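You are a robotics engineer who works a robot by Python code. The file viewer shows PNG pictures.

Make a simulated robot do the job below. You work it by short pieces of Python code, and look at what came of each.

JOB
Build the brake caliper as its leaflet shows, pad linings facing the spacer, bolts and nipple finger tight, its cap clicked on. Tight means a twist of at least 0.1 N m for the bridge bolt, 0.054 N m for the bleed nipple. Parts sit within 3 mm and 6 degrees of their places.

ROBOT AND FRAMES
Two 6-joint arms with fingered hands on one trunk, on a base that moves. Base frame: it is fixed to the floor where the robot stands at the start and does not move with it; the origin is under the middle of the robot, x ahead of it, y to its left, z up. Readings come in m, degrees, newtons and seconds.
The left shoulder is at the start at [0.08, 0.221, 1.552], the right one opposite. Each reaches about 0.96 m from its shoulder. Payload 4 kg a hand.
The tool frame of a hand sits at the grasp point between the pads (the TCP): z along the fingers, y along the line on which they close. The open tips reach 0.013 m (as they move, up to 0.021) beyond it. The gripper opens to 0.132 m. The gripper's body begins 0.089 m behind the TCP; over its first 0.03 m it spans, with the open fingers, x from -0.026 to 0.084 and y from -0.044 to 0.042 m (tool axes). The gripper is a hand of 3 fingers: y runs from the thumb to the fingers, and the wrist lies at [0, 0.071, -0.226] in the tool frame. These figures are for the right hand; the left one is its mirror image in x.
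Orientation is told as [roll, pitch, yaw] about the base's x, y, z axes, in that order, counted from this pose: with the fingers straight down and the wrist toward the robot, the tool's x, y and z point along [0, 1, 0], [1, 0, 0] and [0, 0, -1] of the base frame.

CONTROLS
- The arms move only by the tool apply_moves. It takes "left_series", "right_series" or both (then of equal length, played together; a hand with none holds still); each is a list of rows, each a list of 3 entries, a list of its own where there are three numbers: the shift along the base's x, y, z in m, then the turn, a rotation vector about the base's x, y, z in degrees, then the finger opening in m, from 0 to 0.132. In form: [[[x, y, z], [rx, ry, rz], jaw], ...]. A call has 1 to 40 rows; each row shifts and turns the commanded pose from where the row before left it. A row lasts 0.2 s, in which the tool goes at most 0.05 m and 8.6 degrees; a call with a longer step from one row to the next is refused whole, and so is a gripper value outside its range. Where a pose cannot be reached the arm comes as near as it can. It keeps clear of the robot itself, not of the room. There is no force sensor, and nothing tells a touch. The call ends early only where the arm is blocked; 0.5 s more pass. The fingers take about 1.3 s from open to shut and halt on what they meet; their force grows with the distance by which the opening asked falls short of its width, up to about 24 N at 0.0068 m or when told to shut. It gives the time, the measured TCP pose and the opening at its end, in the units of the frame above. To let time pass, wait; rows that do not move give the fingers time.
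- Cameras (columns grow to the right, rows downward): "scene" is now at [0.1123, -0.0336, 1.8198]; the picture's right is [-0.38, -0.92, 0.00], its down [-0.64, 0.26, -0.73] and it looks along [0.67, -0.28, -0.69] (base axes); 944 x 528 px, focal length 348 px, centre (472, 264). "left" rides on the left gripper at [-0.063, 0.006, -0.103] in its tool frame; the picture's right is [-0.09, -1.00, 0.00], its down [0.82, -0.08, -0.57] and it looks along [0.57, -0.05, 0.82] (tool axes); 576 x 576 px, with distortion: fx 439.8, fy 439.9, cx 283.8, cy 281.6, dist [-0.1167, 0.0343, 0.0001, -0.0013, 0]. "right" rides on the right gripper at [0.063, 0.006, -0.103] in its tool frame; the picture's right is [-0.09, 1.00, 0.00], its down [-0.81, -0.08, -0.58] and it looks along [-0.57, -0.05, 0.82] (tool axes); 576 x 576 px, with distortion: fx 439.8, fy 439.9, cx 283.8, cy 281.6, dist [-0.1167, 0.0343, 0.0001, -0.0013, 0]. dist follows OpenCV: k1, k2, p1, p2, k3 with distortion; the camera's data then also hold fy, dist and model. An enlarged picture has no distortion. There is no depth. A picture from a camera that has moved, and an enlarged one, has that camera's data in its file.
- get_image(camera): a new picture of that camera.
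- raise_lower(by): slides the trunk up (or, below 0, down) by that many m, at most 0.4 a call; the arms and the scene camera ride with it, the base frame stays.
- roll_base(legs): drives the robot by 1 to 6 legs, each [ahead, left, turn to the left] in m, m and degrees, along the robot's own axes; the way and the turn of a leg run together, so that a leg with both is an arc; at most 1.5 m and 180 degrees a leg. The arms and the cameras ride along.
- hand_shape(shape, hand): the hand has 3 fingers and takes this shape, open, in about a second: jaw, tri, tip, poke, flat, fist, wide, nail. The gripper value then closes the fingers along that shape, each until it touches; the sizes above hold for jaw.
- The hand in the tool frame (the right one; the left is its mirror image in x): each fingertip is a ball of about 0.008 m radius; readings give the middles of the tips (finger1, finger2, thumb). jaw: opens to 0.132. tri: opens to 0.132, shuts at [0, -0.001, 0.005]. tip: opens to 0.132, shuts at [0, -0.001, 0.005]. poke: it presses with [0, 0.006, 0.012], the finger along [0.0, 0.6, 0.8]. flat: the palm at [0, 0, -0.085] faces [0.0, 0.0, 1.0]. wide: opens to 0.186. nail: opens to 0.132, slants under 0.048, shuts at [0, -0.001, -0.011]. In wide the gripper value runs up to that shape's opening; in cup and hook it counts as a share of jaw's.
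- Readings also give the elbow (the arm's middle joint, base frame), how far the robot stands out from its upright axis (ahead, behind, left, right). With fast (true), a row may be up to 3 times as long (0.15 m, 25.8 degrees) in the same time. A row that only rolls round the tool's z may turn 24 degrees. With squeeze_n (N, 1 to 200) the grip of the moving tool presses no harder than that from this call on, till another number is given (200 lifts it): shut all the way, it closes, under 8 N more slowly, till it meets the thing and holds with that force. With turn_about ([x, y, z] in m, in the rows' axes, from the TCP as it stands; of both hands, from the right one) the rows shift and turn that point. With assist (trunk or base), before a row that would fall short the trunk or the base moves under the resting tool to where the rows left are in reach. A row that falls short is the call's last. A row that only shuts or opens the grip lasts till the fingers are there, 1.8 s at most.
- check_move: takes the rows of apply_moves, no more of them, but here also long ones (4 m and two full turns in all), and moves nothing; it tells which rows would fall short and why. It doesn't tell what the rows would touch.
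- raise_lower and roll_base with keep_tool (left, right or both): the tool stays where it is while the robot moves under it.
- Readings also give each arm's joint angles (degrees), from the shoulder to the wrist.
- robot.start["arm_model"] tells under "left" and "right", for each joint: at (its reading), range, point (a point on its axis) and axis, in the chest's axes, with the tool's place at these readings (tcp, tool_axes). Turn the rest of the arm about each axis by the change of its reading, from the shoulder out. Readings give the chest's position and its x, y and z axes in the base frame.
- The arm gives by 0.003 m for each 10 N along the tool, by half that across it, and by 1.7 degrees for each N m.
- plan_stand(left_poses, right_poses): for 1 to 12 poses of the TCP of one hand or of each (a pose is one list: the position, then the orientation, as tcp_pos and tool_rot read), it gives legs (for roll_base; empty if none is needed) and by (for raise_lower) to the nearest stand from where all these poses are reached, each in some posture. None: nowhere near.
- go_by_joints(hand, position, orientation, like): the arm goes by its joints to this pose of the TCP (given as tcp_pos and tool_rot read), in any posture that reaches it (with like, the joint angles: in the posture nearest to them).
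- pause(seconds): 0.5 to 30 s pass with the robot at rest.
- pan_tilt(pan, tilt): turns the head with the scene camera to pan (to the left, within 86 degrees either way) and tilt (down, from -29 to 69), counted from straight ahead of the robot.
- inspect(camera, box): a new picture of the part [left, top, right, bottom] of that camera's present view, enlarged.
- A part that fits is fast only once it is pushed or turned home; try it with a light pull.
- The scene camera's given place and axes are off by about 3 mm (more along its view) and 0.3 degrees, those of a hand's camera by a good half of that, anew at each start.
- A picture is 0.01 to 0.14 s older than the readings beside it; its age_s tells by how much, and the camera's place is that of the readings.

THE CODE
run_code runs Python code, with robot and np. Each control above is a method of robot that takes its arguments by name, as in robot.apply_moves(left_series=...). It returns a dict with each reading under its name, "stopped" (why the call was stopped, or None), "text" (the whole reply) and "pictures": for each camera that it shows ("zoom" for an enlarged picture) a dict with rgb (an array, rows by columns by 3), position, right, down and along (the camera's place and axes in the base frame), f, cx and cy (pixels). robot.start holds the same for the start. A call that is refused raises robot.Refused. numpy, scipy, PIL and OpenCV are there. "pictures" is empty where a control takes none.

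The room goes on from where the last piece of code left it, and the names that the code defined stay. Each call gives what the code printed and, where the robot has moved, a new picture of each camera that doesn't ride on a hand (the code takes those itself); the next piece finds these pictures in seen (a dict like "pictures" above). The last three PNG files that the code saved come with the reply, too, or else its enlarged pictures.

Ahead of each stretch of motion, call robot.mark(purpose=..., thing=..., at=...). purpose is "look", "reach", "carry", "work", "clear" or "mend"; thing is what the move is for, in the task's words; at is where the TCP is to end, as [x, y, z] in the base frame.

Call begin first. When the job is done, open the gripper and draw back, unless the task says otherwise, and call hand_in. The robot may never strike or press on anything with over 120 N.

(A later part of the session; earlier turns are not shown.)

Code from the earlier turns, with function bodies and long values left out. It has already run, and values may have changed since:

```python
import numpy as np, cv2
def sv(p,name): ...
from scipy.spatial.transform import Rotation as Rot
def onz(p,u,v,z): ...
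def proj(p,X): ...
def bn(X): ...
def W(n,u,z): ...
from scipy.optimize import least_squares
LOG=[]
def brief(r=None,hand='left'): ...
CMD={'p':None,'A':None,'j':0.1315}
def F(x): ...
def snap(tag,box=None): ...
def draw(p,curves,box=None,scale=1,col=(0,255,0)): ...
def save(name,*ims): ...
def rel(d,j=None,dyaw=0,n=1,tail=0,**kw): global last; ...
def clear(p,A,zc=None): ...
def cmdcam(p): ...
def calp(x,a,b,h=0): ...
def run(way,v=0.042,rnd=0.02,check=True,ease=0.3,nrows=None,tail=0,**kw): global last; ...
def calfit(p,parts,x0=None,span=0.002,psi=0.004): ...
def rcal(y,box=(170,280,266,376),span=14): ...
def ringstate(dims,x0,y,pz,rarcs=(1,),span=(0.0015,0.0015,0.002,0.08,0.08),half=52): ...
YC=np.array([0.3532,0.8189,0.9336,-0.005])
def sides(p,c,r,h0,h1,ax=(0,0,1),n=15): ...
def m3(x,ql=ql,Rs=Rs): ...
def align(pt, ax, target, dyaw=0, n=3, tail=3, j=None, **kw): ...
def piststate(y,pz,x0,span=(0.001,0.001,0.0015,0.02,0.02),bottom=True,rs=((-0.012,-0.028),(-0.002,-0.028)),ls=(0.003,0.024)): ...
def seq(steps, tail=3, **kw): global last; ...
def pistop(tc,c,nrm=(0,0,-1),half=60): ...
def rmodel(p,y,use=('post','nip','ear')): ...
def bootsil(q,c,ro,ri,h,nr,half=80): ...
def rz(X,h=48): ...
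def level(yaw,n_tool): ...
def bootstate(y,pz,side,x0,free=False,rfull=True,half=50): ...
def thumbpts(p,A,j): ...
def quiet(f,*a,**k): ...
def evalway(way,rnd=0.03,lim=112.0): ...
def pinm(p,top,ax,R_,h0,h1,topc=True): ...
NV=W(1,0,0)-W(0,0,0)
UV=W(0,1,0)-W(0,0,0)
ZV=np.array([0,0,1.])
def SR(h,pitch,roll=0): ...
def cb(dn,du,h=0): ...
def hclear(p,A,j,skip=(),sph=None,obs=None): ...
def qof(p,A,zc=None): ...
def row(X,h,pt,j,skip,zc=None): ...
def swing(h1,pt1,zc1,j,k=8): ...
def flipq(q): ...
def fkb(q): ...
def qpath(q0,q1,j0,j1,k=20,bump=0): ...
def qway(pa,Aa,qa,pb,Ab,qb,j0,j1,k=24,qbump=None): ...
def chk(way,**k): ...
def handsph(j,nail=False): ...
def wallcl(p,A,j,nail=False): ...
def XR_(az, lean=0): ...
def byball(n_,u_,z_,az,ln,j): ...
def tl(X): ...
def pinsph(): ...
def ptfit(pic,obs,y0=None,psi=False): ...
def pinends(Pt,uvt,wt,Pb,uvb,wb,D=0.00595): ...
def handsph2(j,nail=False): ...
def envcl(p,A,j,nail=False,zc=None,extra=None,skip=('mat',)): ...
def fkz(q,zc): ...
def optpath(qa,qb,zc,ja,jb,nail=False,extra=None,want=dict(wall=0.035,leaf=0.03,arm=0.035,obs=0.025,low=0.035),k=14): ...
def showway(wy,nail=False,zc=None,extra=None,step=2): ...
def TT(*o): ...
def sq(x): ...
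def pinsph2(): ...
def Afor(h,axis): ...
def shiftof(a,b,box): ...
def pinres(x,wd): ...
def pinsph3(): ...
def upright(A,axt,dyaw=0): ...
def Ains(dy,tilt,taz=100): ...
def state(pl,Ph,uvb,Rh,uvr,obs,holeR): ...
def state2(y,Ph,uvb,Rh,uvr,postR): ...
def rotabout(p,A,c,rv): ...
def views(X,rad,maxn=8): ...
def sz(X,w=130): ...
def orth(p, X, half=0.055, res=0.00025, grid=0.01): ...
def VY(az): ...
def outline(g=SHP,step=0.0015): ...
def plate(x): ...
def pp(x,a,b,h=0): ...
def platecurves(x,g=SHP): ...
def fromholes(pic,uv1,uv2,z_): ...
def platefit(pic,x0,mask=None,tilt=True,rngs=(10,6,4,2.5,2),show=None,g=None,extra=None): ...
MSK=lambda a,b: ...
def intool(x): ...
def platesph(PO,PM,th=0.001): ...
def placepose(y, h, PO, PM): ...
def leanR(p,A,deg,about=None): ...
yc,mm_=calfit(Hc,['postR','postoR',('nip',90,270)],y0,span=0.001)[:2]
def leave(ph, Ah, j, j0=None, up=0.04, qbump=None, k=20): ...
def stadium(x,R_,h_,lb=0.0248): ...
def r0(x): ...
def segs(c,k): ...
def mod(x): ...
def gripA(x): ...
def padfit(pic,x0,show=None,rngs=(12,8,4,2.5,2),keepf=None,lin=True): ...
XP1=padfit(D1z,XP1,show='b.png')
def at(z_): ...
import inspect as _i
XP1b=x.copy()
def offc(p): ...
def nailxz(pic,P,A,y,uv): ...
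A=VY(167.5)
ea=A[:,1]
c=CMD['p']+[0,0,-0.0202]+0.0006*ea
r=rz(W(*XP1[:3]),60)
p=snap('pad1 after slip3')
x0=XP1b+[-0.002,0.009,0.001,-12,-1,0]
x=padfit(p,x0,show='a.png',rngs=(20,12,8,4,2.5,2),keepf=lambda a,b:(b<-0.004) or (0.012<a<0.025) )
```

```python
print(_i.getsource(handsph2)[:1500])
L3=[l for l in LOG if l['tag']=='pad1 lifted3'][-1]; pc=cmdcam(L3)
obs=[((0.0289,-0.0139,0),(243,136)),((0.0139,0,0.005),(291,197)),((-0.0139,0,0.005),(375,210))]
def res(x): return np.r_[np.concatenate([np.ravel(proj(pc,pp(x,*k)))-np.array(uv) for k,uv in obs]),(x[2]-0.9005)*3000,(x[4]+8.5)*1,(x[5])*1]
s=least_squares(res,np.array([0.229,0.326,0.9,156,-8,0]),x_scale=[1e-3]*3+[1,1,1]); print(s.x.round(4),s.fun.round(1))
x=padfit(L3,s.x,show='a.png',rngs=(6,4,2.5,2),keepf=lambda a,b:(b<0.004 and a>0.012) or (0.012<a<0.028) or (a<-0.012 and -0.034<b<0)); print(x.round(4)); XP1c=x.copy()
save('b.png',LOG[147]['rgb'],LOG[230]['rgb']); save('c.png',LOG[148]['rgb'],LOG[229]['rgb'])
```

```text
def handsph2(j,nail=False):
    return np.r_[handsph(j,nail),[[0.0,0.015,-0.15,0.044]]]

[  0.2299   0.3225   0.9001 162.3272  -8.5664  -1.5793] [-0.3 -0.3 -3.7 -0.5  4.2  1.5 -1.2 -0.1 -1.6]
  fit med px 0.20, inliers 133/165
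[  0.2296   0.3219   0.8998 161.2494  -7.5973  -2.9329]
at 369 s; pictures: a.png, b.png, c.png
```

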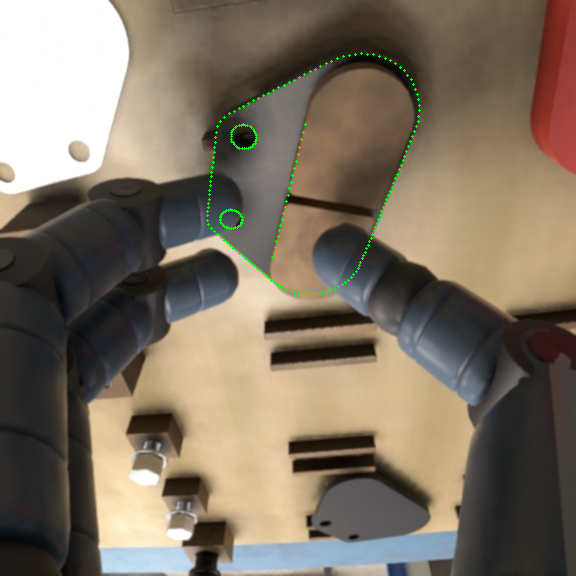

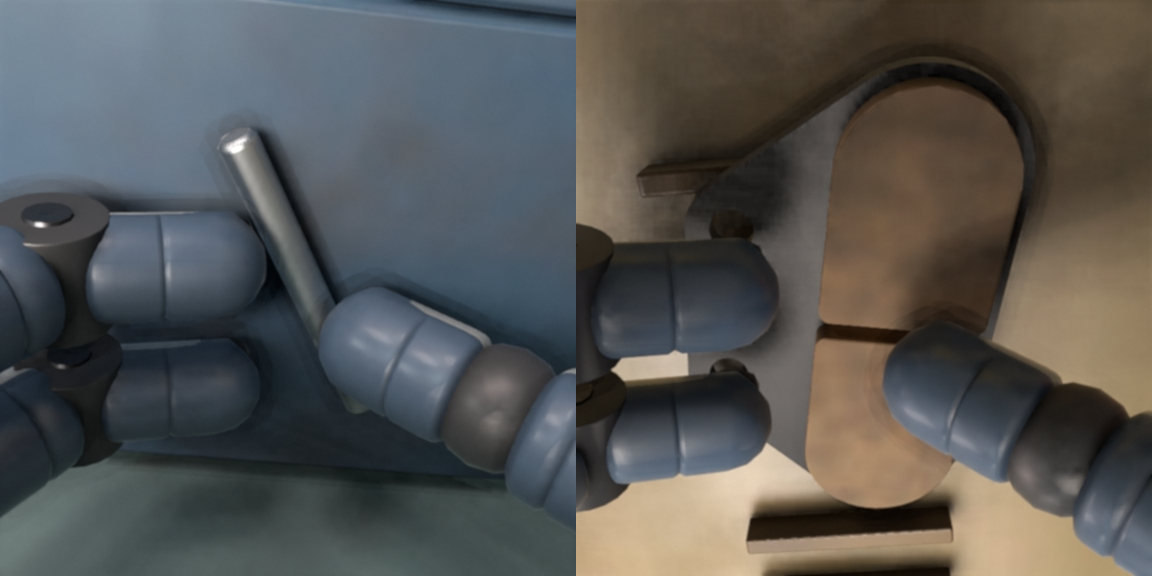

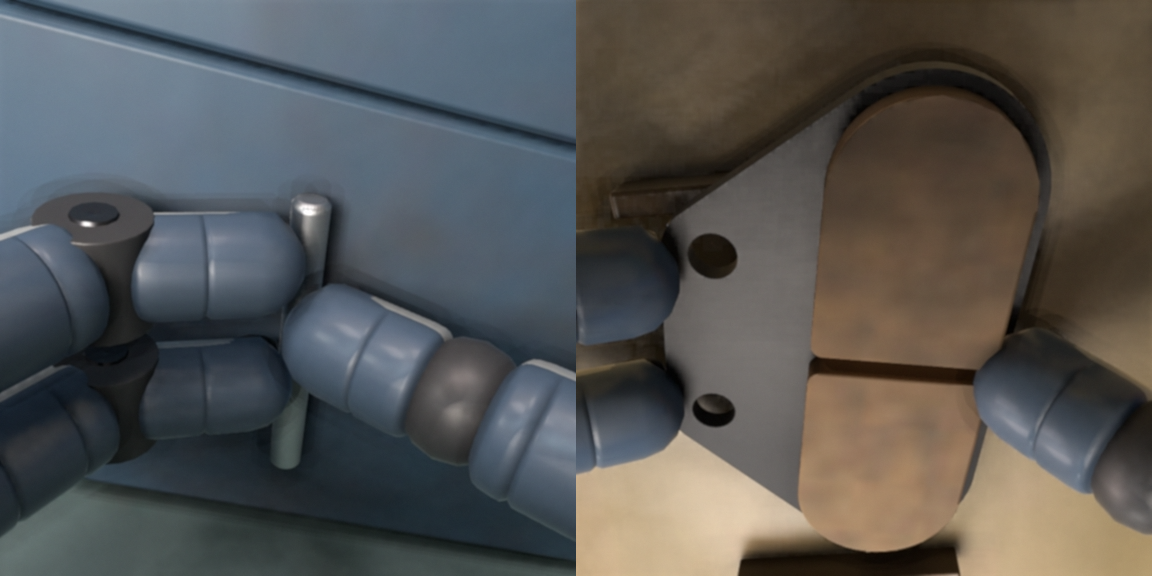

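```python
for nm,uv in [('low rail top',(265,333)),('',(375,327)),('',(265,327)),('',(374,321)),('next',(272,367)),('',(375,360)),('far',(175,8)),('',(250,2))]:
    print(nm,bn(onz(pc,uv[0],uv[1],0.8984)).round(4))
Lc3=[l for l in LOG if l['tag']=='pad1 closed3'][-1]
print('rail1 front end',bn(onz(cmdcam(Lc3),414,137,0.8984)).round(4))
o_=orth(pc,W(0.225,0.32,0.8984),half=0.07,res=0.00025); 
save('a.png',o_ if isinstance(o_,np.ndarray) else o_['rgb'])
r=rz(pp(XP1c,0.01,0.0,-0.002),44); save('b.png',draw(offc(r),platecurves(XP1c)))
```

```text
low rail top [0.2011 0.2687 0.8984]
 [0.2425 0.2665 0.8984]
 [0.2016 0.2717 0.8984]
 [0.2421 0.2695 0.8984]
next [0.2011 0.2502 0.8984]
 [0.2424 0.2489 0.8984]
far [0.1949 0.3773 0.8984]
 [0.2136 0.376  0.8984]
rail1 front end [0.25   0.3432 0.8984]
at 369 s; pictures: a.png, b.png
```

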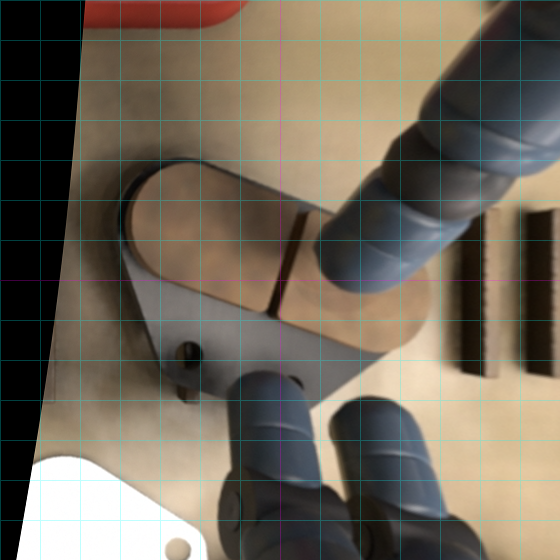

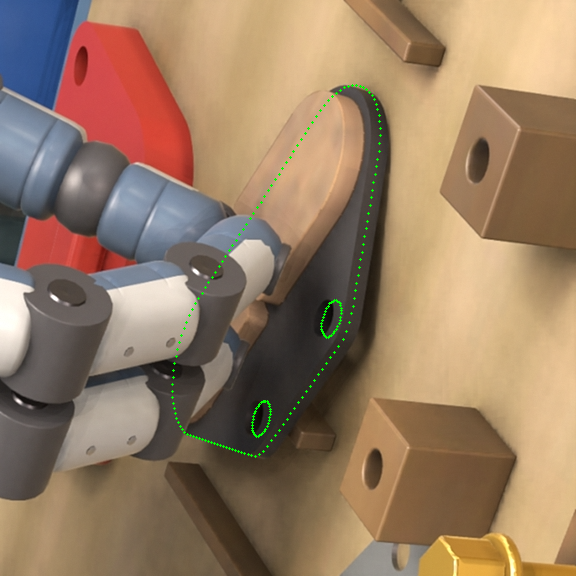

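```python
r=rz(W(0.195,0.322,0.894),16); im=np.clip((r['rgb']/255.)**0.6*255,0,255).astype(np.uint8); save('b.png',im)
r2=rz(W(0.245,0.128,0.897),45); sv(r2,'c.png')
r3=rz(W(0.21,0.486,0.897),45); sv(r3,'a.png')
```

```text
at 369 s; pictures: b.png, c.png, a.png
```

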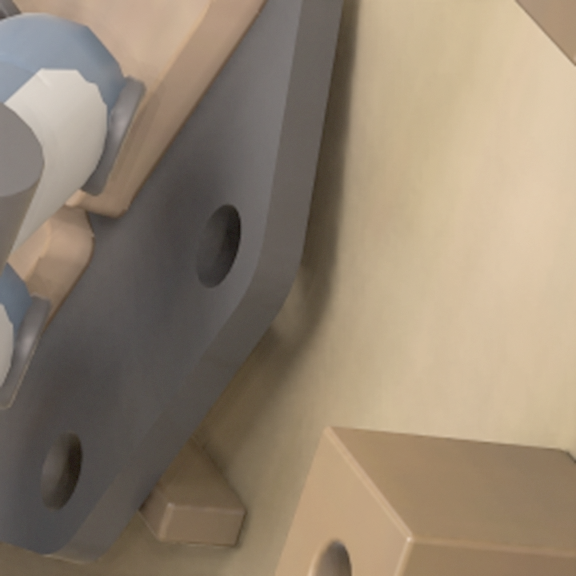

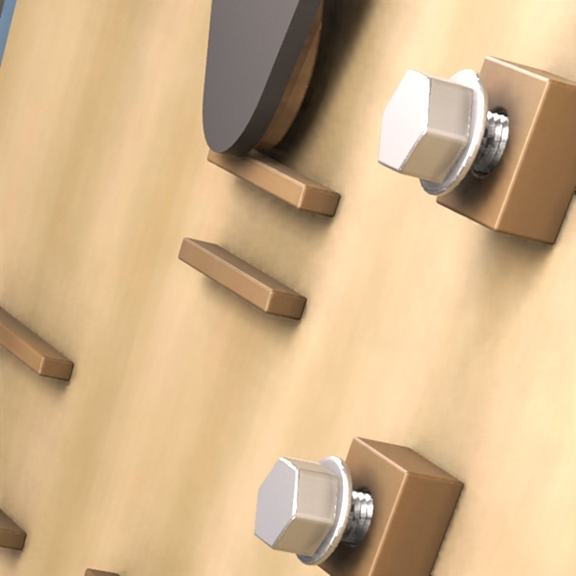

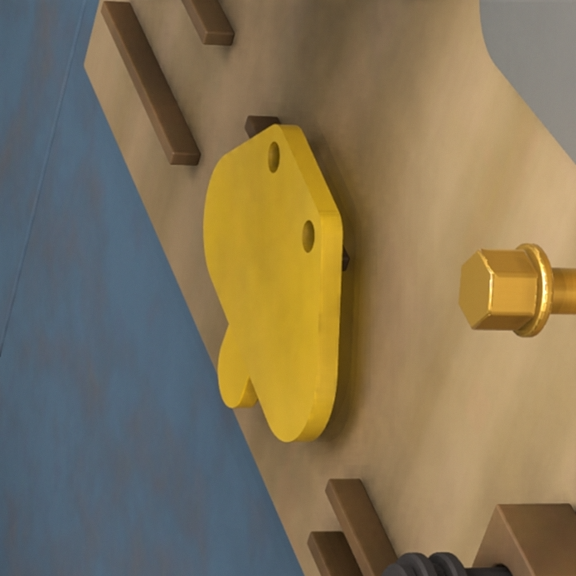

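```python
A=VY(161.2); ea=A[:,1]
A=Rot.from_rotvec(np.radians(0.8)*np.cross(ea,ZV)).as_matrix()@A   # fingers' side up a little
print((A@[0,0.038,0.005])[2],(A@[0,-0.039,0.004])[2])
c=pp(XP1c,0.0103,-0.0045); c[2]=0.9006
robot.mark(purpose='mend',thing='first brake pad',at=F(c))
run([(c+[0,0,0.0205],A,0.061)],nrows=3,tail=2,squeeze_n=8)
p=snap('pad1 hover4'); x=padfit(p,XP1c,show='a.png'); print(x.round(4)); intool(x); XP1c=x.copy()
```

```text
-0.004468949767159 -0.004544135129263881
t 370.7 stopped None | tcp [0.222  0.3288 0.9222] rot [0.2, -0.9, 120.5] open 0.0595 tips [[-0.012, 0.0382, 0.0044], [0.0121, 0.0384, 0.0047], [0.0001, -0.0392, 0.0032]] q [26.0, -6.7, 0.0, 93.2, -12.5, -49.1, -159.8] chest z 1.5854 {}
   err mm (n,u,z) [ 0.8 -0.6  1.1] rows 5
  fit med px 0.24, inliers 182/183
[  0.2303   0.3228   0.9    161.251   -7.5707  -2.6564]
origin [ 0.0033 -0.0109  0.021 ] holes [0.0172 0.018  0.0219] [-0.0104  0.0179  0.0182] normal [ 0.132 -0.032 -0.991] a [ 0.004  0.999 -0.032]
at 371 s; pictures: scene, a.png
```

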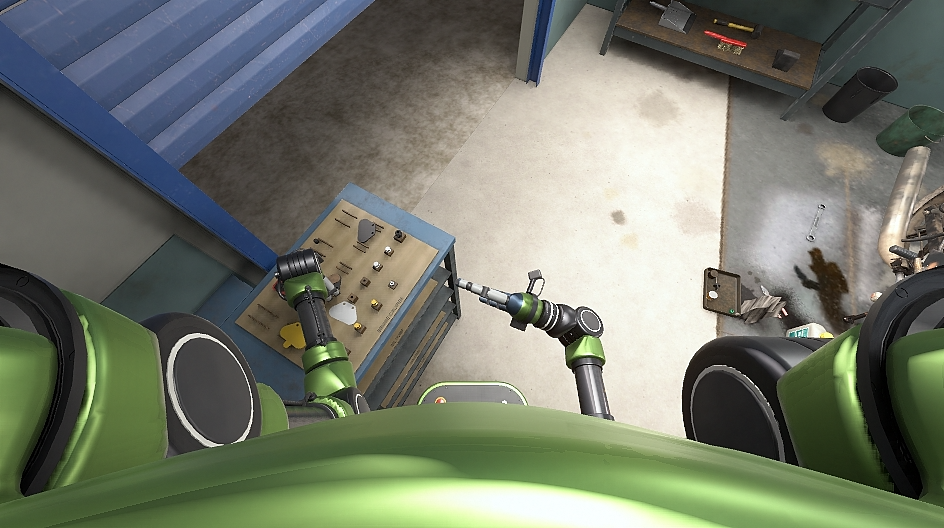

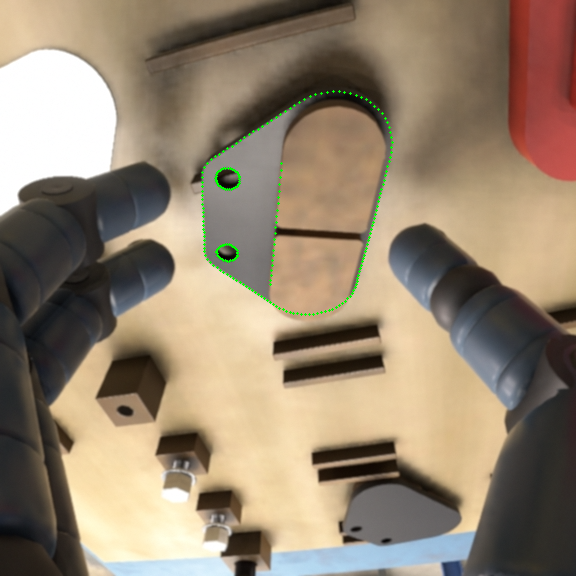

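```python
c=pp(XP1c,0.0103,-0.0045); c[2]=0.9004
run([(c,A,0.061)],nrows=3,tail=1)
rel([0,0,0],j=0.0,tail=1,squeeze_n=8)
p=snap('pad1 closed4'); x=padfit(p,XP1c,show='a.png',keepf=lambda a,b:(0.012<a<0.03 and abs(b)>0.022) or (a<-0.008 and b<-0.014)); print(x.round(4)); PO,PM=intool(x)
r=rz(pp(XP1c,0.02,0.0,-0.002),36); sv(r,'b.png')
```

```text
t 371.8 stopped None | tcp [0.2235 0.3306 0.903 ] rot [0.2, -0.8, 120.5] open 0.0597 tips [[-0.012, 0.0382, 0.0044], [0.0121, 0.0384, 0.0047], [0.0001, -0.0392, 0.0032]] q [26.2, -6.0, 0.0, 89.3, -13.0, -45.7, -159.1] chest z 1.5855 {}
   err mm (n,u,z) [1.5 0.3 2.6] rows 4
t 373.1 stopped None | tcp [0.2237 0.3307 0.9026] rot [0.2, -0.8, 120.5] open 0.0486 tips [[-0.0125, 0.0323, 0.0048], [0.0118, 0.0314, 0.0054], [0.0, -0.0348, 0.0044]] q [26.2, -6.1, 0.0, 89.3, -13.0, -45.7, -159.1] chest z 1.5854 {}
   err mm [1.7 0.4 2.2]
  fit med px 0.23, inliers 140/144
[  0.2299   0.3224   0.899  161.3772  -7.5629  -2.2934]
origin [ 0.0049 -0.0101  0.0012] holes [0.0188 0.0188 0.0023] [-0.0087  0.0189 -0.0014] normal [ 0.131 -0.026 -0.991] a [ 0.006  1.    -0.026]
at 373 s; pictures: scene, a.png, b.png
```

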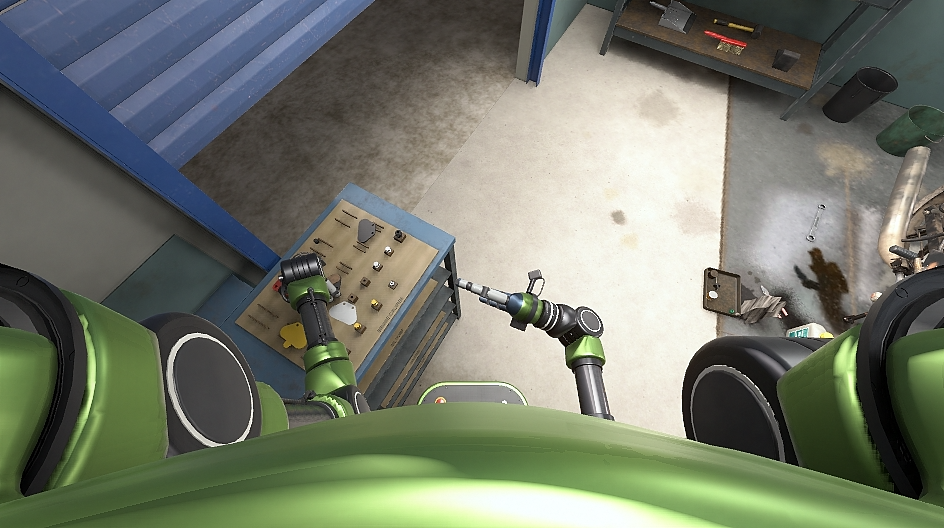

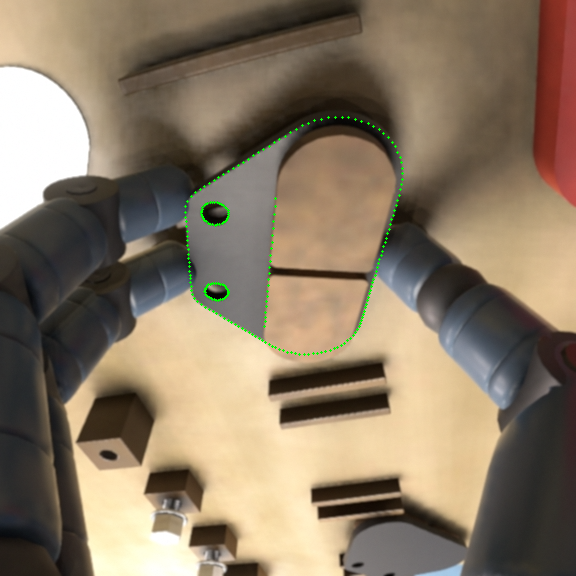

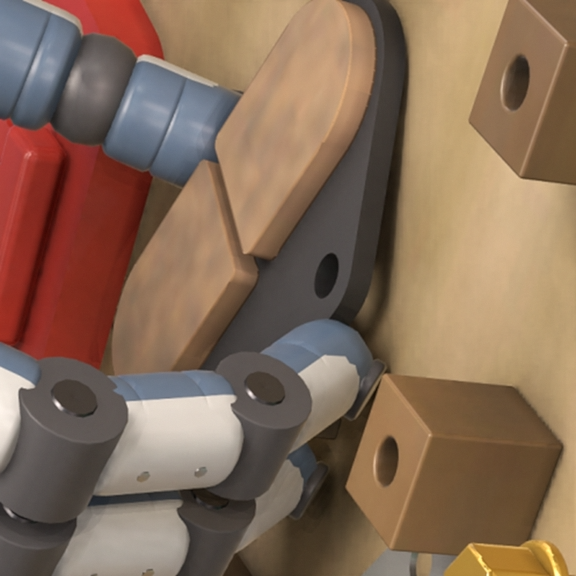

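```python
def poseof(x,PO,PM):
    o,M=plate(x); A_=M@PM.T; return o-A_@PO,A_
p1,A1=poseof([0.2295,0.3235,0.908,162,-3,-1],PO,PM); p2,A2=poseof([0.229,0.357,0.911,174],PO,PM)
print(qof(p1,A1).round(0),qof(p2,A2).round(0))
robot.mark(purpose='carry',thing='first brake pad',at=F(calp(YC,0.01,0,0.02)))
run([(p1,A1,0.0),(p2,A2,0.0)],rnd=0.004,nrows=6,tail=1)
KF=lambda a,b:(0.012<a<0.03 and abs(b)>0.022) or (a<-0.008 and b<-0.014)
p=snap('pad1 lifted4'); x=padfit(p,[0.229,0.357,0.911,174,0,0],show='a.png',keepf=KF); print(x.round(4)); PO,PM=intool(x)
r=rz(pp(x,0.02,0.0,-0.002),36); sv(r,'b.png')
```

```text
[  28.   -8.    0.   91.   -8.  -43. -161.] [  32.  -11.    0.   95.  -13.  -42. -149.]
t 374.8 stopped None | tcp [0.2203 0.3615 0.9129] rot [7.5, 1.4, 133.4] open 0.0471 tips [[-0.0119, 0.0311, 0.0046], [0.0118, 0.0306, 0.0056], [0.0006, -0.0322, 0.0033]] q [32.5, -11.4, 0.0, 95.1, -12.7, -43.2, -149.8] chest z 1.5854 {}
   err mm (n,u,z) [ 0.7 -1.6  1.6] rows 7
  fit med px 0.21, inliers 136/144
[  0.2296   0.3567   0.9059 173.9819  -1.031   -5.4692]
origin [ 0.0044 -0.0105  0.0063] holes [0.0187 0.0182 0.0049] [-0.0088  0.0182  0.0008] normal [ 0.148 -0.122 -0.981] a [ 0.019  0.993 -0.12 ]
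at 375 s; pictures: scene, a.png, b.png
```

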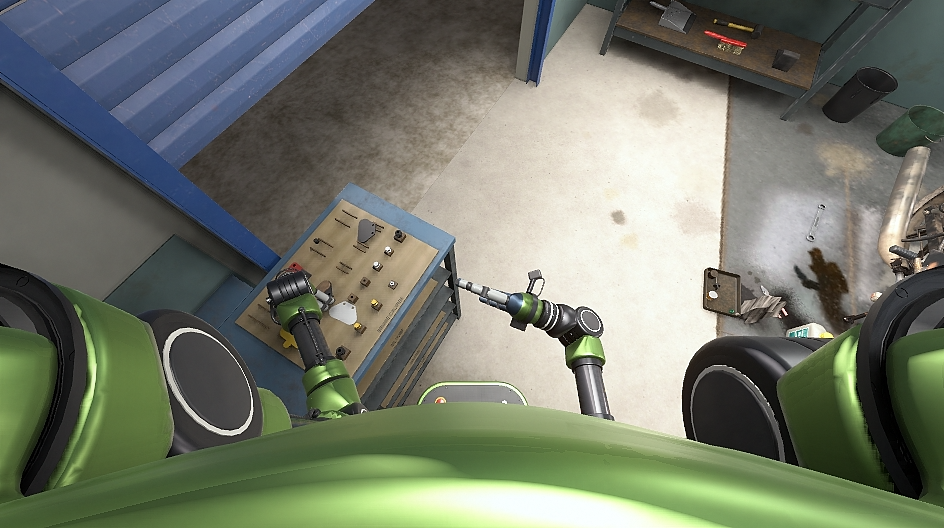

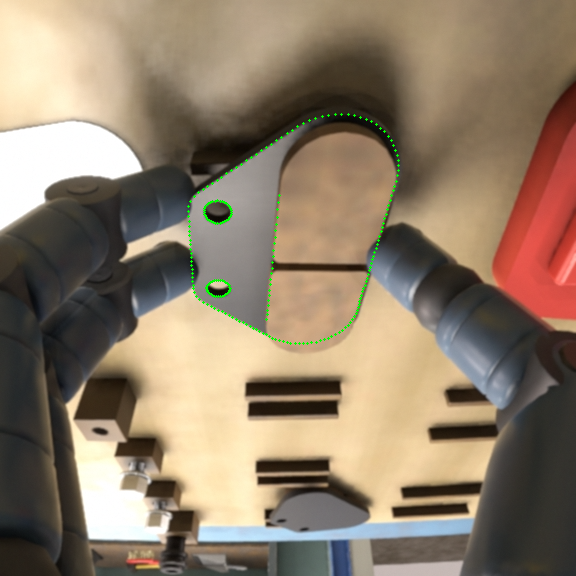

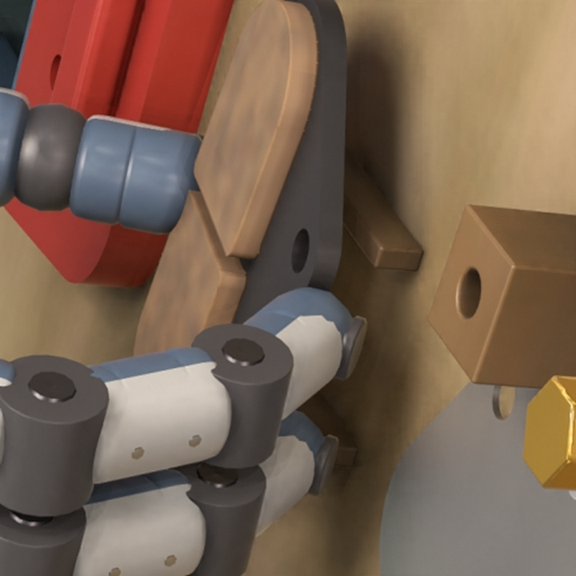

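```python
last=robot.pause(seconds=1.0); brief()
p=snap('pad1 hold'); x2=padfit(p,x,show='a.png',keepf=KF); print(x2.round(4)); PO,PM=intool(x2)
```

```text
t 375.8 stopped None | tcp [0.2206 0.3615 0.9128] rot [7.4, 1.4, 133.4] open 0.0471 tips [[-0.0119, 0.0311, 0.0046], [0.0118, 0.0306, 0.0056], [0.0006, -0.0322, 0.0033]] q [32.5, -11.4, 0.0, 95.1, -12.7, -43.2, -149.8] chest z 1.5854 {}
  fit med px 0.21, inliers 133/144
[  0.2296   0.3567   0.9059 173.9679  -1.0232  -5.4355]
origin [ 0.0044 -0.0105  0.0064] holes [0.0187 0.0182 0.005 ] [-0.0088  0.0182  0.0008] normal [ 0.148 -0.121 -0.982] a [ 0.018  0.993 -0.12 ]
at 376 s; pictures: scene, a.png
```

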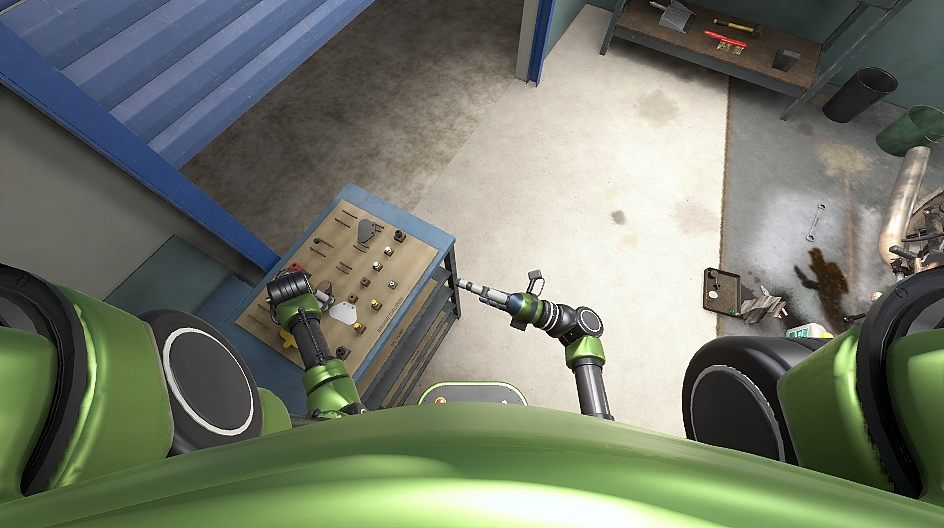

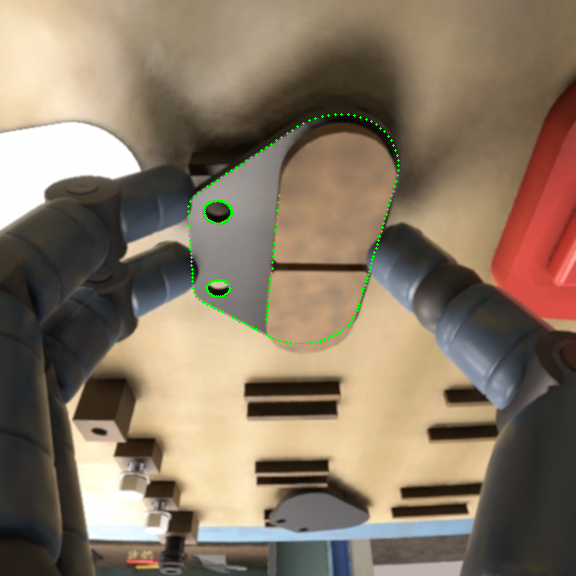

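```python
seq([(0,0,0.001),(0,0,0.001),(0,0,0.001)],tail=1)
p=snap('pad1 hold2'); x3=padfit(p,x2+[0,0,0.002,0,0,0],show='a.png',keepf=KF); print(x3.round(4)); PO,PM=intool(x3)
```

```text
t 376.8 stopped None | tcp [0.2201 0.3636 0.915 ] rot [7.4, 1.4, 133.4] open 0.0471 tips [[-0.0119, 0.0311, 0.0046], [0.0118, 0.0306, 0.0056], [0.0006, -0.0322, 0.0033]] q [32.6, -11.5, 0.0, 95.8, -12.5, -43.6, -150.0] chest z 1.5854 {}
   err mm [0.6 0.5 0.7] cmd z 0.9143
  fit med px 0.24, inliers 133/144
[  0.2294   0.3565   0.909  173.8455  -0.9042  -5.6263]
origin [ 0.0047 -0.0103  0.0063] holes [0.0189 0.0184 0.0047] [-0.0086  0.0183  0.0007] normal [ 0.146 -0.124 -0.981] a [ 0.017  0.992 -0.123]
at 377 s; pictures: scene, a.png
```

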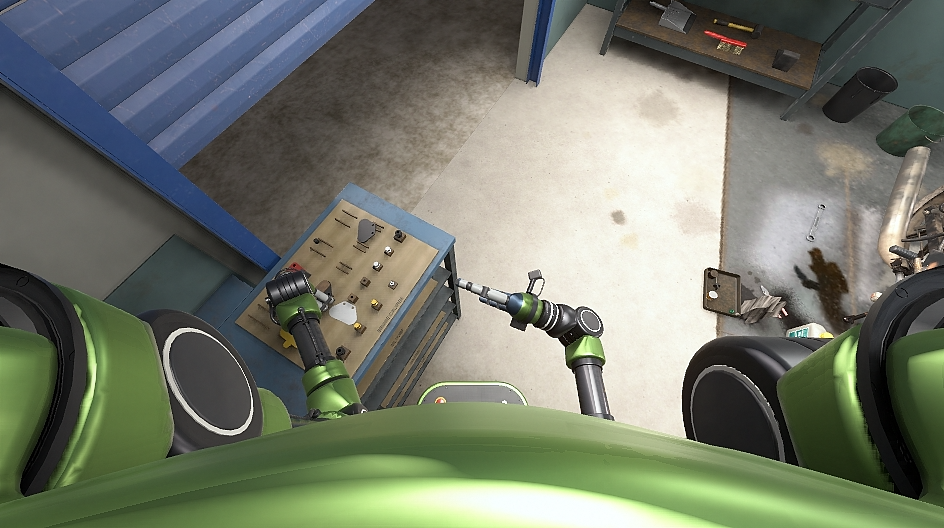

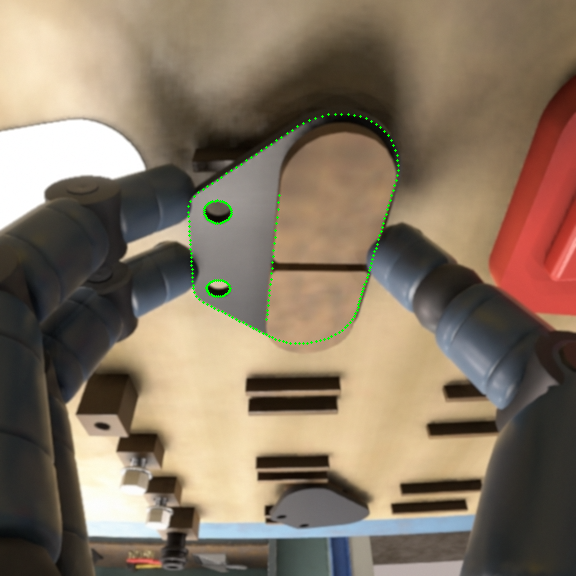

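```python
Lh=[l for l in LOG if l['tag']=='pad1 hover4'][-1]
for uv in [(117,125),(112,100),(100,75),(116,145)]: print(bn(onz(cmdcam(Lh),uv[0],uv[1],0.8914)).round(4))
for uv in [(147,62),(149,73),(353,4),(355,18)]: print('rail2',bn(onz(cmdcam(Lh),uv[0],uv[1],0.8984)).round(4))
xt=[0.228,0.356,0.9029,174]
p1,A1=poseof(xt,PO,PM)
for t in ([-0.0119,0.0311,0.0026],[0.0118,0.0306,0.0036],[0.0006,-0.0322,0.0013]): print(bn(p1+A1@t).round(4))
print(qof(p1,A1).round(0))
```

```text
[0.177  0.3655 0.8914]
[0.1787 0.3728 0.8914]
[0.1783 0.3802 0.8914]
[0.1741 0.3599 0.8914]
rail2 [0.1953 0.3803 0.8984]
rail2 [0.1947 0.3775 0.8984]
rail2 [0.2507 0.3808 0.8984]
rail2 [0.2506 0.3775 0.8984]
[0.1887 0.3771 0.8989]
[0.1865 0.3536 0.9015]
[0.2495 0.3586 0.9099]
[  31.  -14.    0.   95.  -19.  -35. -143.]
at 377 s; pictures: none, as the robot has not moved
```

```python
xt=[0.2258,0.3575,0.9034,176,-2,-0.5]
p1,A1=poseof(xt,PO,PM)
robot.mark(purpose='mend',thing='first brake pad',at=F(p1))
run([(p1,A1,0.0)],nrows=3,tail=1)
rel([0,0,0],j=0.059)
A=VY(176); ea=A[:,1]; A=Rot.from_rotvec(np.radians(0.8)*np.cross(ea,ZV)).as_matrix()@A
c=pp([0.2258,0.3575,0.9026,176],0.0103,0); c[2]=0.9004
run([(c,A,0.059)],nrows=3,tail=1)
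p=snap('pad1 on rails'); x=padfit(p,[0.2258,0.3575,0.9016,176,0,0],show='a.png'); print(x.round(4)); intool(x)
r=rz(pp(x,0.02,0.0,-0.002),36); sv(r,'b.png')
```

```text
t 377.8 stopped None | tcp [0.2172 0.362  0.9098] rot [6.4, 6.3, 135.3] open 0.0471 tips [[-0.0119, 0.0311, 0.0046], [0.0118, 0.0306, 0.0056], [0.0006, -0.0322, 0.0033]] q [29.3, -13.8, 0.0, 95.5, -23.2, -39.1, -138.9] chest z 1.5854 {}
   err mm (n,u,z) [ 1.9 -1.7  1.9] rows 4
t 378.9 stopped None | tcp [0.2173 0.3623 0.9093] rot [6.4, 6.3, 135.3] open 0.0577 tips [[-0.0129, 0.0375, 0.0048], [0.0116, 0.0369, 0.0042], [-0.0004, -0.0372, 0.0038]] q [29.4, -13.8, 0.0, 95.4, -23.1, -39.0, -139.0] chest z 1.5854 {}
   err mm [ 2.  -1.3  1.4]
t 380.3 stopped None | tcp [0.2158 0.3575 0.9023] rot [-0.2, -0.9, 135.6] open 0.0589 tips [[-0.0129, 0.0375, 0.0048], [0.0116, 0.0369, 0.0042], [0.0001, -0.0386, 0.0042]] q [26.5, -8.1, 0.0, 91.2, -24.0, -50.5, -140.4] chest z 1.5854 {}
   err mm (n,u,z) [ 0.3 -0.7  1.9] rows 4
  fit med px 0.25, inliers 176/183
[  0.2274   0.3581   0.9014 176.0371   0.0289   0.7848]
origin [-0.0007 -0.0118 -0.0011] holes [ 0.0132  0.0171 -0.0003] [-0.0146  0.0171 -0.0003] normal [-0.     0.028 -1.   ] a [0.001 1.    0.028]
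at 380 s; pictures: scene, a.png, b.png
```

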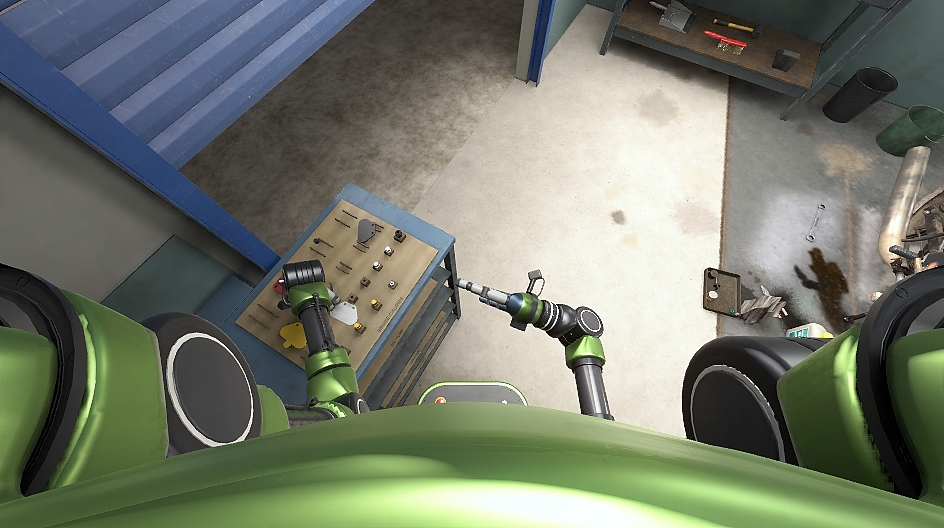

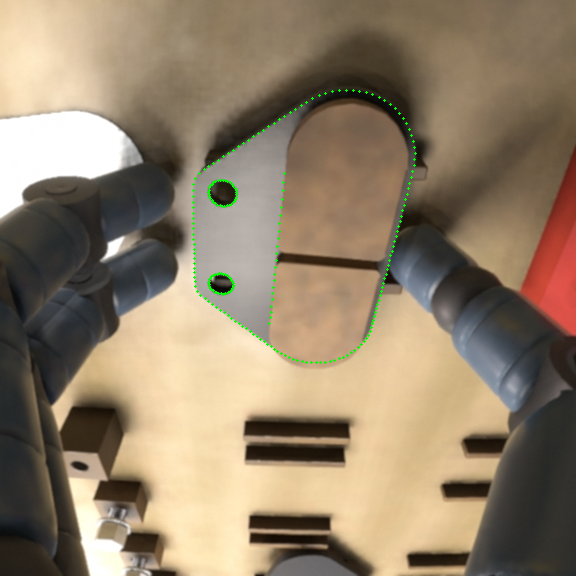

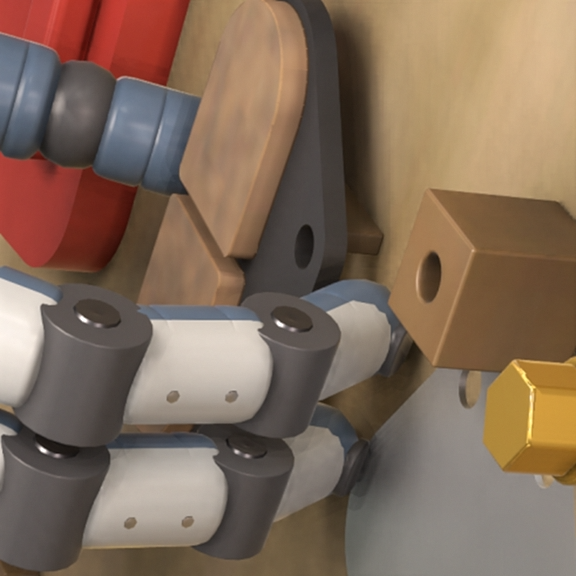

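```python
rel([0,0,0],j=0.0,tail=2,squeeze_n=20)
p=snap('pad1 closed5'); x=padfit(p,x,keepf=KF); print(x.round(4)); intool(x)
robot.mark(purpose='carry',thing='first brake pad',at=F(calp(YC,0.01,0,0.02)))
seq([(0,0,0.002),(0,0,0.003),(0,0,0.004),(0,0,0.003)],tail=1)
p=snap('pad1 lifted5'); x=padfit(p,x+[0,0,0.011,0,0,0],show='a.png',keepf=KF); print(x.round(4)); PO,PM=intool(x)
r=rz(pp(x,0.02,0.0,-0.002),36); sv(r,'b.png')
```

```text
t 382.5 stopped None | tcp [0.2161 0.3578 0.902 ] rot [-0.2, -0.8, 135.7] open 0.0477 tips [[-0.0121, 0.0316, 0.0051], [0.0123, 0.031, 0.0045], [-0.0007, -0.0326, 0.0031]] q [26.6, -8.1, 0.0, 91.1, -24.1, -50.4, -140.4] chest z 1.5855 {}
   err mm [ 0.6 -0.4  1.6]
  fit med px 0.25, inliers 138/144
[  0.2259   0.3583   0.9018 176.037   -0.3552   0.1966]
origin [-0.0008 -0.0103 -0.0016] holes [ 0.0131  0.0186 -0.001 ] [-0.0147  0.0186 -0.0012] normal [ 0.006  0.017 -1.   ] a [0.001 1.    0.017]
t 384.4 stopped None | tcp [0.2169 0.3582 0.9129] rot [-0.2, -1.2, 135.6] open 0.0477 tips [[-0.0121, 0.0316, 0.0051], [0.0123, 0.031, 0.0045], [-0.0007, -0.0326, 0.0031]] q [26.7, -8.4, 0.0, 93.4, -23.2, -52.3, -141.6] chest z 1.5854 {}
   err mm [ 1.4 -0.   0.5] cmd z 0.9124
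  fit med px 0.23, inliers 139/144
[  0.2256   0.3581   0.9137 176.0657  -0.1629   0.3127]
origin [-0.0006 -0.0101 -0.0014] holes [ 0.0133  0.0188 -0.0008] [-0.0145  0.0188 -0.0009] normal [ 0.003  0.019 -1.   ] a [0.001 1.    0.019]
at 384 s; pictures: scene, a.png, b.png
```

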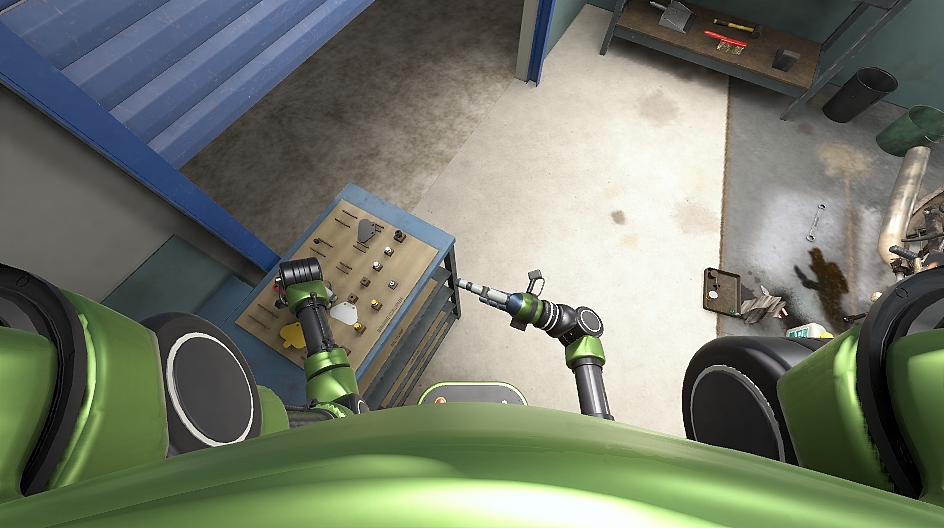

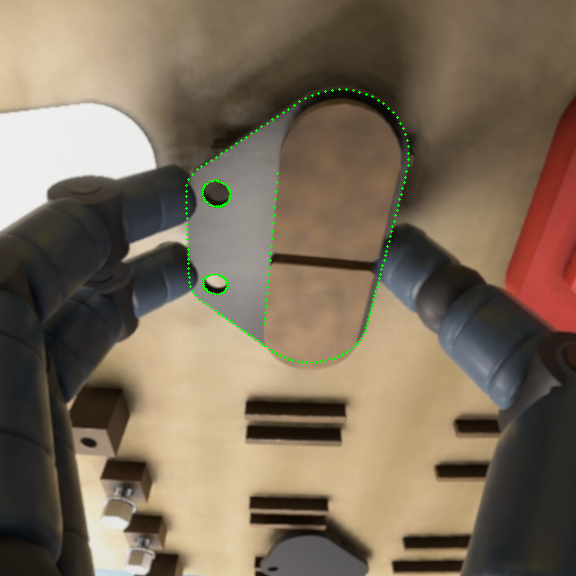

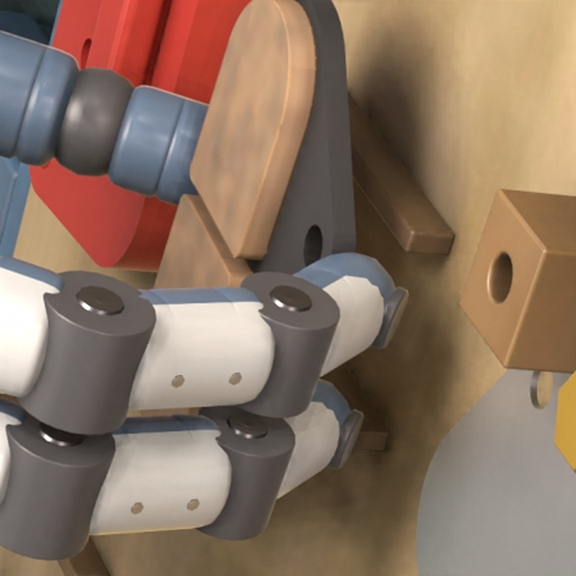

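```python
ph,Ah=placepose(yc,0.060,PO,PM); print(bn(ph).round(4),clear(ph,Ah))
def arrive(ph,Ah,j,p0=None,A0=None,up=0.05,k=20,qbump=None):
    p0=CMD['p'] if p0 is None else p0; A0=CMD['A'] if A0 is None else A0
    pv,Av=rotabout(ph+[0,0,0.016]-0.05*UV,Ah,ph-0.05*UV,-42*ZV)
    pm,Am=rotabout(ph+[0,0,0.008]-0.012*UV,Ah,ph,-18*ZV)
    p1=p0+[0,0,up]
    return [(p1,A0,j)]+qway(p1,A0,qof(p1,A0),pv,Av,qof(pv,Av),j,j,k=k,qbump=qbump)+[(pm,Am,j),(ph,Ah,j)]
wy=arrive(ph,Ah,0.05,up=0.04)
showway(wy,extra=platesph(PO,PM,0.005))
print([int(clear(p,A)['q6']) for p,A,j in wy])
```

```text
[0.3631 0.819  0.9925] {'cl': np.float64(0.08746178094971979), 'q6': np.float64(109.3368602188887), 'D': np.float64(0.7125025669766223), 'q1': np.float64(86.90599204675924), 'q4': np.float64(29.704750092670373)}
[0.216 0.358 0.952] pitch 89 {'wall': 0.17, 'leaf': 0.222, 'arm': 0.235, 'obs': 0.028, 'low': 0.05}
[0.24  0.381 0.947] pitch 86 {'wall': 0.143, 'leaf': 0.198, 'arm': 0.215, 'obs': 0.019, 'low': 0.043}
[0.265 0.407 0.945] pitch 83 {'wall': 0.147, 'leaf': 0.174, 'arm': 0.197, 'obs': 0.017, 'low': 0.039}
[0.29  0.437 0.945] pitch 81 {'wall': 0.121, 'leaf': 0.15, 'arm': 0.178, 'obs': 0.021, 'low': 0.038}
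[0.313 0.472 0.947] pitch 80 {'wall': 0.131, 'leaf': 0.127, 'arm': 0.161, 'obs': 0.035, 'low': 0.04}
[0.335 0.511 0.952] pitch 80 {'wall': 0.118, 'leaf': 0.106, 'arm': 0.143, 'obs': 0.055, 'low': 0.044}
[0.352 0.555 0.959] pitch 80 {'wall': 0.104, 'leaf': 0.088, 'arm': 0.118, 'obs': 0.084, 'low': 0.051}
[0.365 0.604 0.968] pitch 81 {'wall': 0.09, 'leaf': 0.075, 'arm': 0.095, 'obs': 0.091, 'low': 0.061}
[0.372 0.656 0.979] pitch 83 {'wall': 0.072, 'leaf': 0.071, 'arm': 0.075, 'obs': 0.063, 'low': 0.073}
[0.372 0.712 0.993] pitch 86 {'wall': 0.059, 'leaf': 0.077, 'arm': 0.061, 'obs': 0.029, 'low': 0.088}
[0.363 0.769 1.008] pitch 89 {'wall': 0.053, 'leaf': 0.074, 'arm': 0.06, 'obs': 0.027, 'low': 0.106}
[0.363 0.819 0.992] pitch 89 {'wall': 0.035, 'leaf': 0.055, 'arm': 0.087, 'obs': 0.007, 'low': 0.09}
[0.363 0.819 0.992] pitch 89 {'wall': 0.035, 'leaf': 0.055, 'arm': 0.087, 'obs': 0.007, 'low': 0.09}
[57, 60, 62, 65, 67, 69, 72, 74, 77, 79, 82, 84, 87, 89, 92, 94, 96, 99, 101, 104, 106, 110, 109]
at 384 s; pictures: none, as the robot has not moved
```

```python
wy=[(p,A,0.0) for p,A,j in arrive(ph,Ah,0.05,up=0.05)]
robot.mark(purpose='carry',thing='first brake pad',at=F(placepose(yc,0.0128,PO,PM)[0]))
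run(wy,rnd=0.01,v=0.04,tail=2)
def xof(PO,PM):
    o=CMD['p']+CMD['A']@PO; M=CMD['A']@PM; az=np.degrees(np.arctan2(M[:,0]@UV,M[:,0]@NV)); M0=plate([0,0,0,az])[1]; rv=Rot.from_matrix(M0.T@M).as_rotvec(degrees=True)
    return np.r_[bn(o),az,rv[0],rv[1]]
p=snap('pad1 hov'); x=padfit(p,xof(PO,PM),show='a.png',keepf=KF); print(x.round(4)); PO,PM=intool(x)
p2=snap('pad1 hovz',[150,130,330,310]); sv(p2,'b.png')
```

```text
t 393.8 stopped None | tcp [0.3652 0.819  0.9931] rot [-0.1, -1.2, -40.9] open 0.0 tips [[-0.0124, 0.0026, 0.0035], [0.0118, 0.0019, 0.0045], [-0.0011, -0.002, 0.001]] q [87.2, 45.2, 0.0, 29.7, -17.8, -109.5, -28.3] chest z 1.5858 {}
   err mm (n,u,z) [2.1 0.  0.6] rows 40
  fit med px 1.37, inliers 26/144
[ 0.353   0.8178  0.9896  0.7184 -1.9148 -2.8973]
origin [-0.0013 -0.0102  0.0027] holes [0.0132 0.0185 0.0023] [-0.0146  0.019   0.0013] normal [ 0.035 -0.032 -0.999] a [ 0.021  0.999 -0.031]
at 394 s; pictures: scene, a.png, b.png
```

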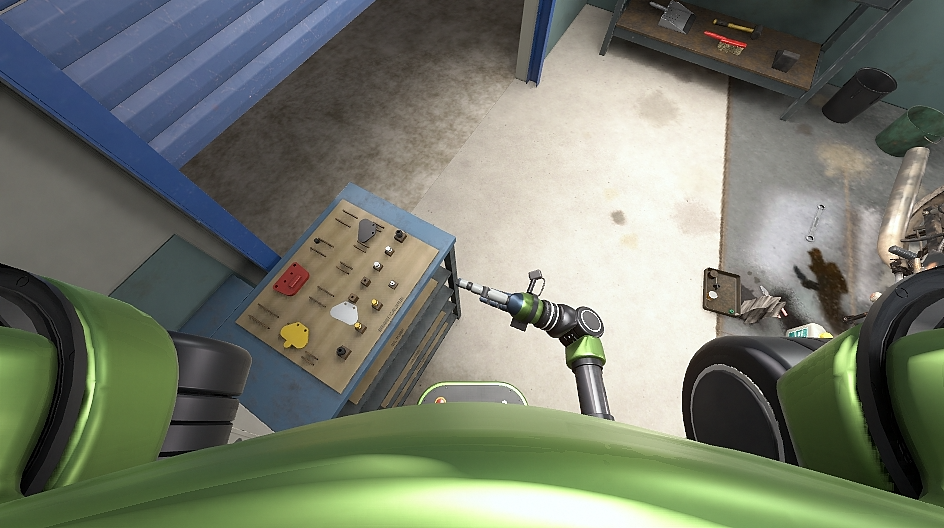

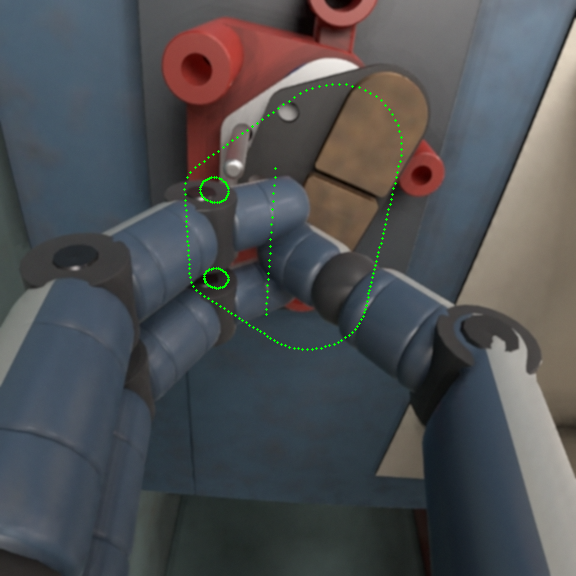

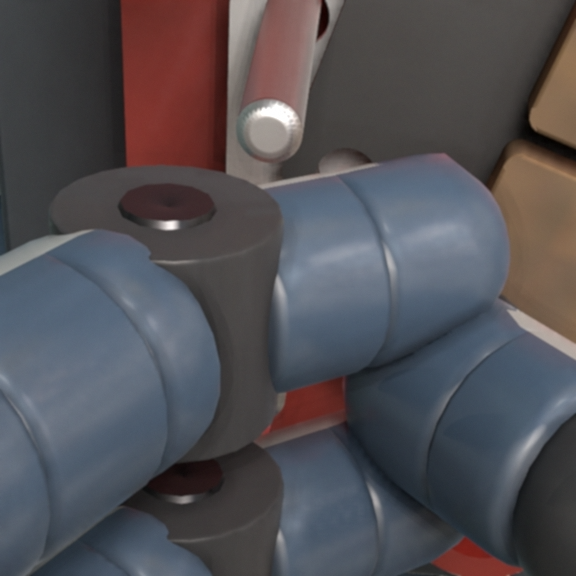

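```python
L=[l for l in LOG if l['tag']=='pad1 hov'][-1]; pc=cmdcam(L)
obs=[((0.0289,0.0139,0),(289,110)),((0.0139,0,0.005),(314,171)),((-0.0139,0,0.005),(383,199))]
def res(x): return np.r_[np.concatenate([np.ravel(proj(pc,pp(x,*k)))-np.array(uv) for k,uv in obs]),(x[2]-0.9464)*3000,(x[4])*1,(x[5])*1]
s=least_squares(res,np.array([0.34,0.835,0.946,15,0,0]),x_scale=[1e-3]*3+[1,1,1]); print(s.x.round(4),s.fun.round(1))
pz=snap('pad1 dropz',[170,20,460,310])
x=padfit(pz,s.x,show='a.png',rngs=(10,6,4,2.5,2),keepf=lambda a,b:(b>0.0 and a>0.012) or (a<-0.012 and 0.0<b<0.034)); print(x.round(4)); XD=x.copy()
r=rz(W(0.35,0.825,0.95),36); sv(r,'b.png')
```

```text
[  0.3389   0.8131   0.9459 -50.8241 -10.035   -1.8918] [-12.   15.1  20.4 -23.7  -9.3  10.5  -1.4 -10.   -1.9]
  fit med px 1.25, inliers 24/148
[  0.3405   0.8128   0.9492 -52.3926 -11.9578  -0.3373]
at 394 s; pictures: a.png, b.png
```

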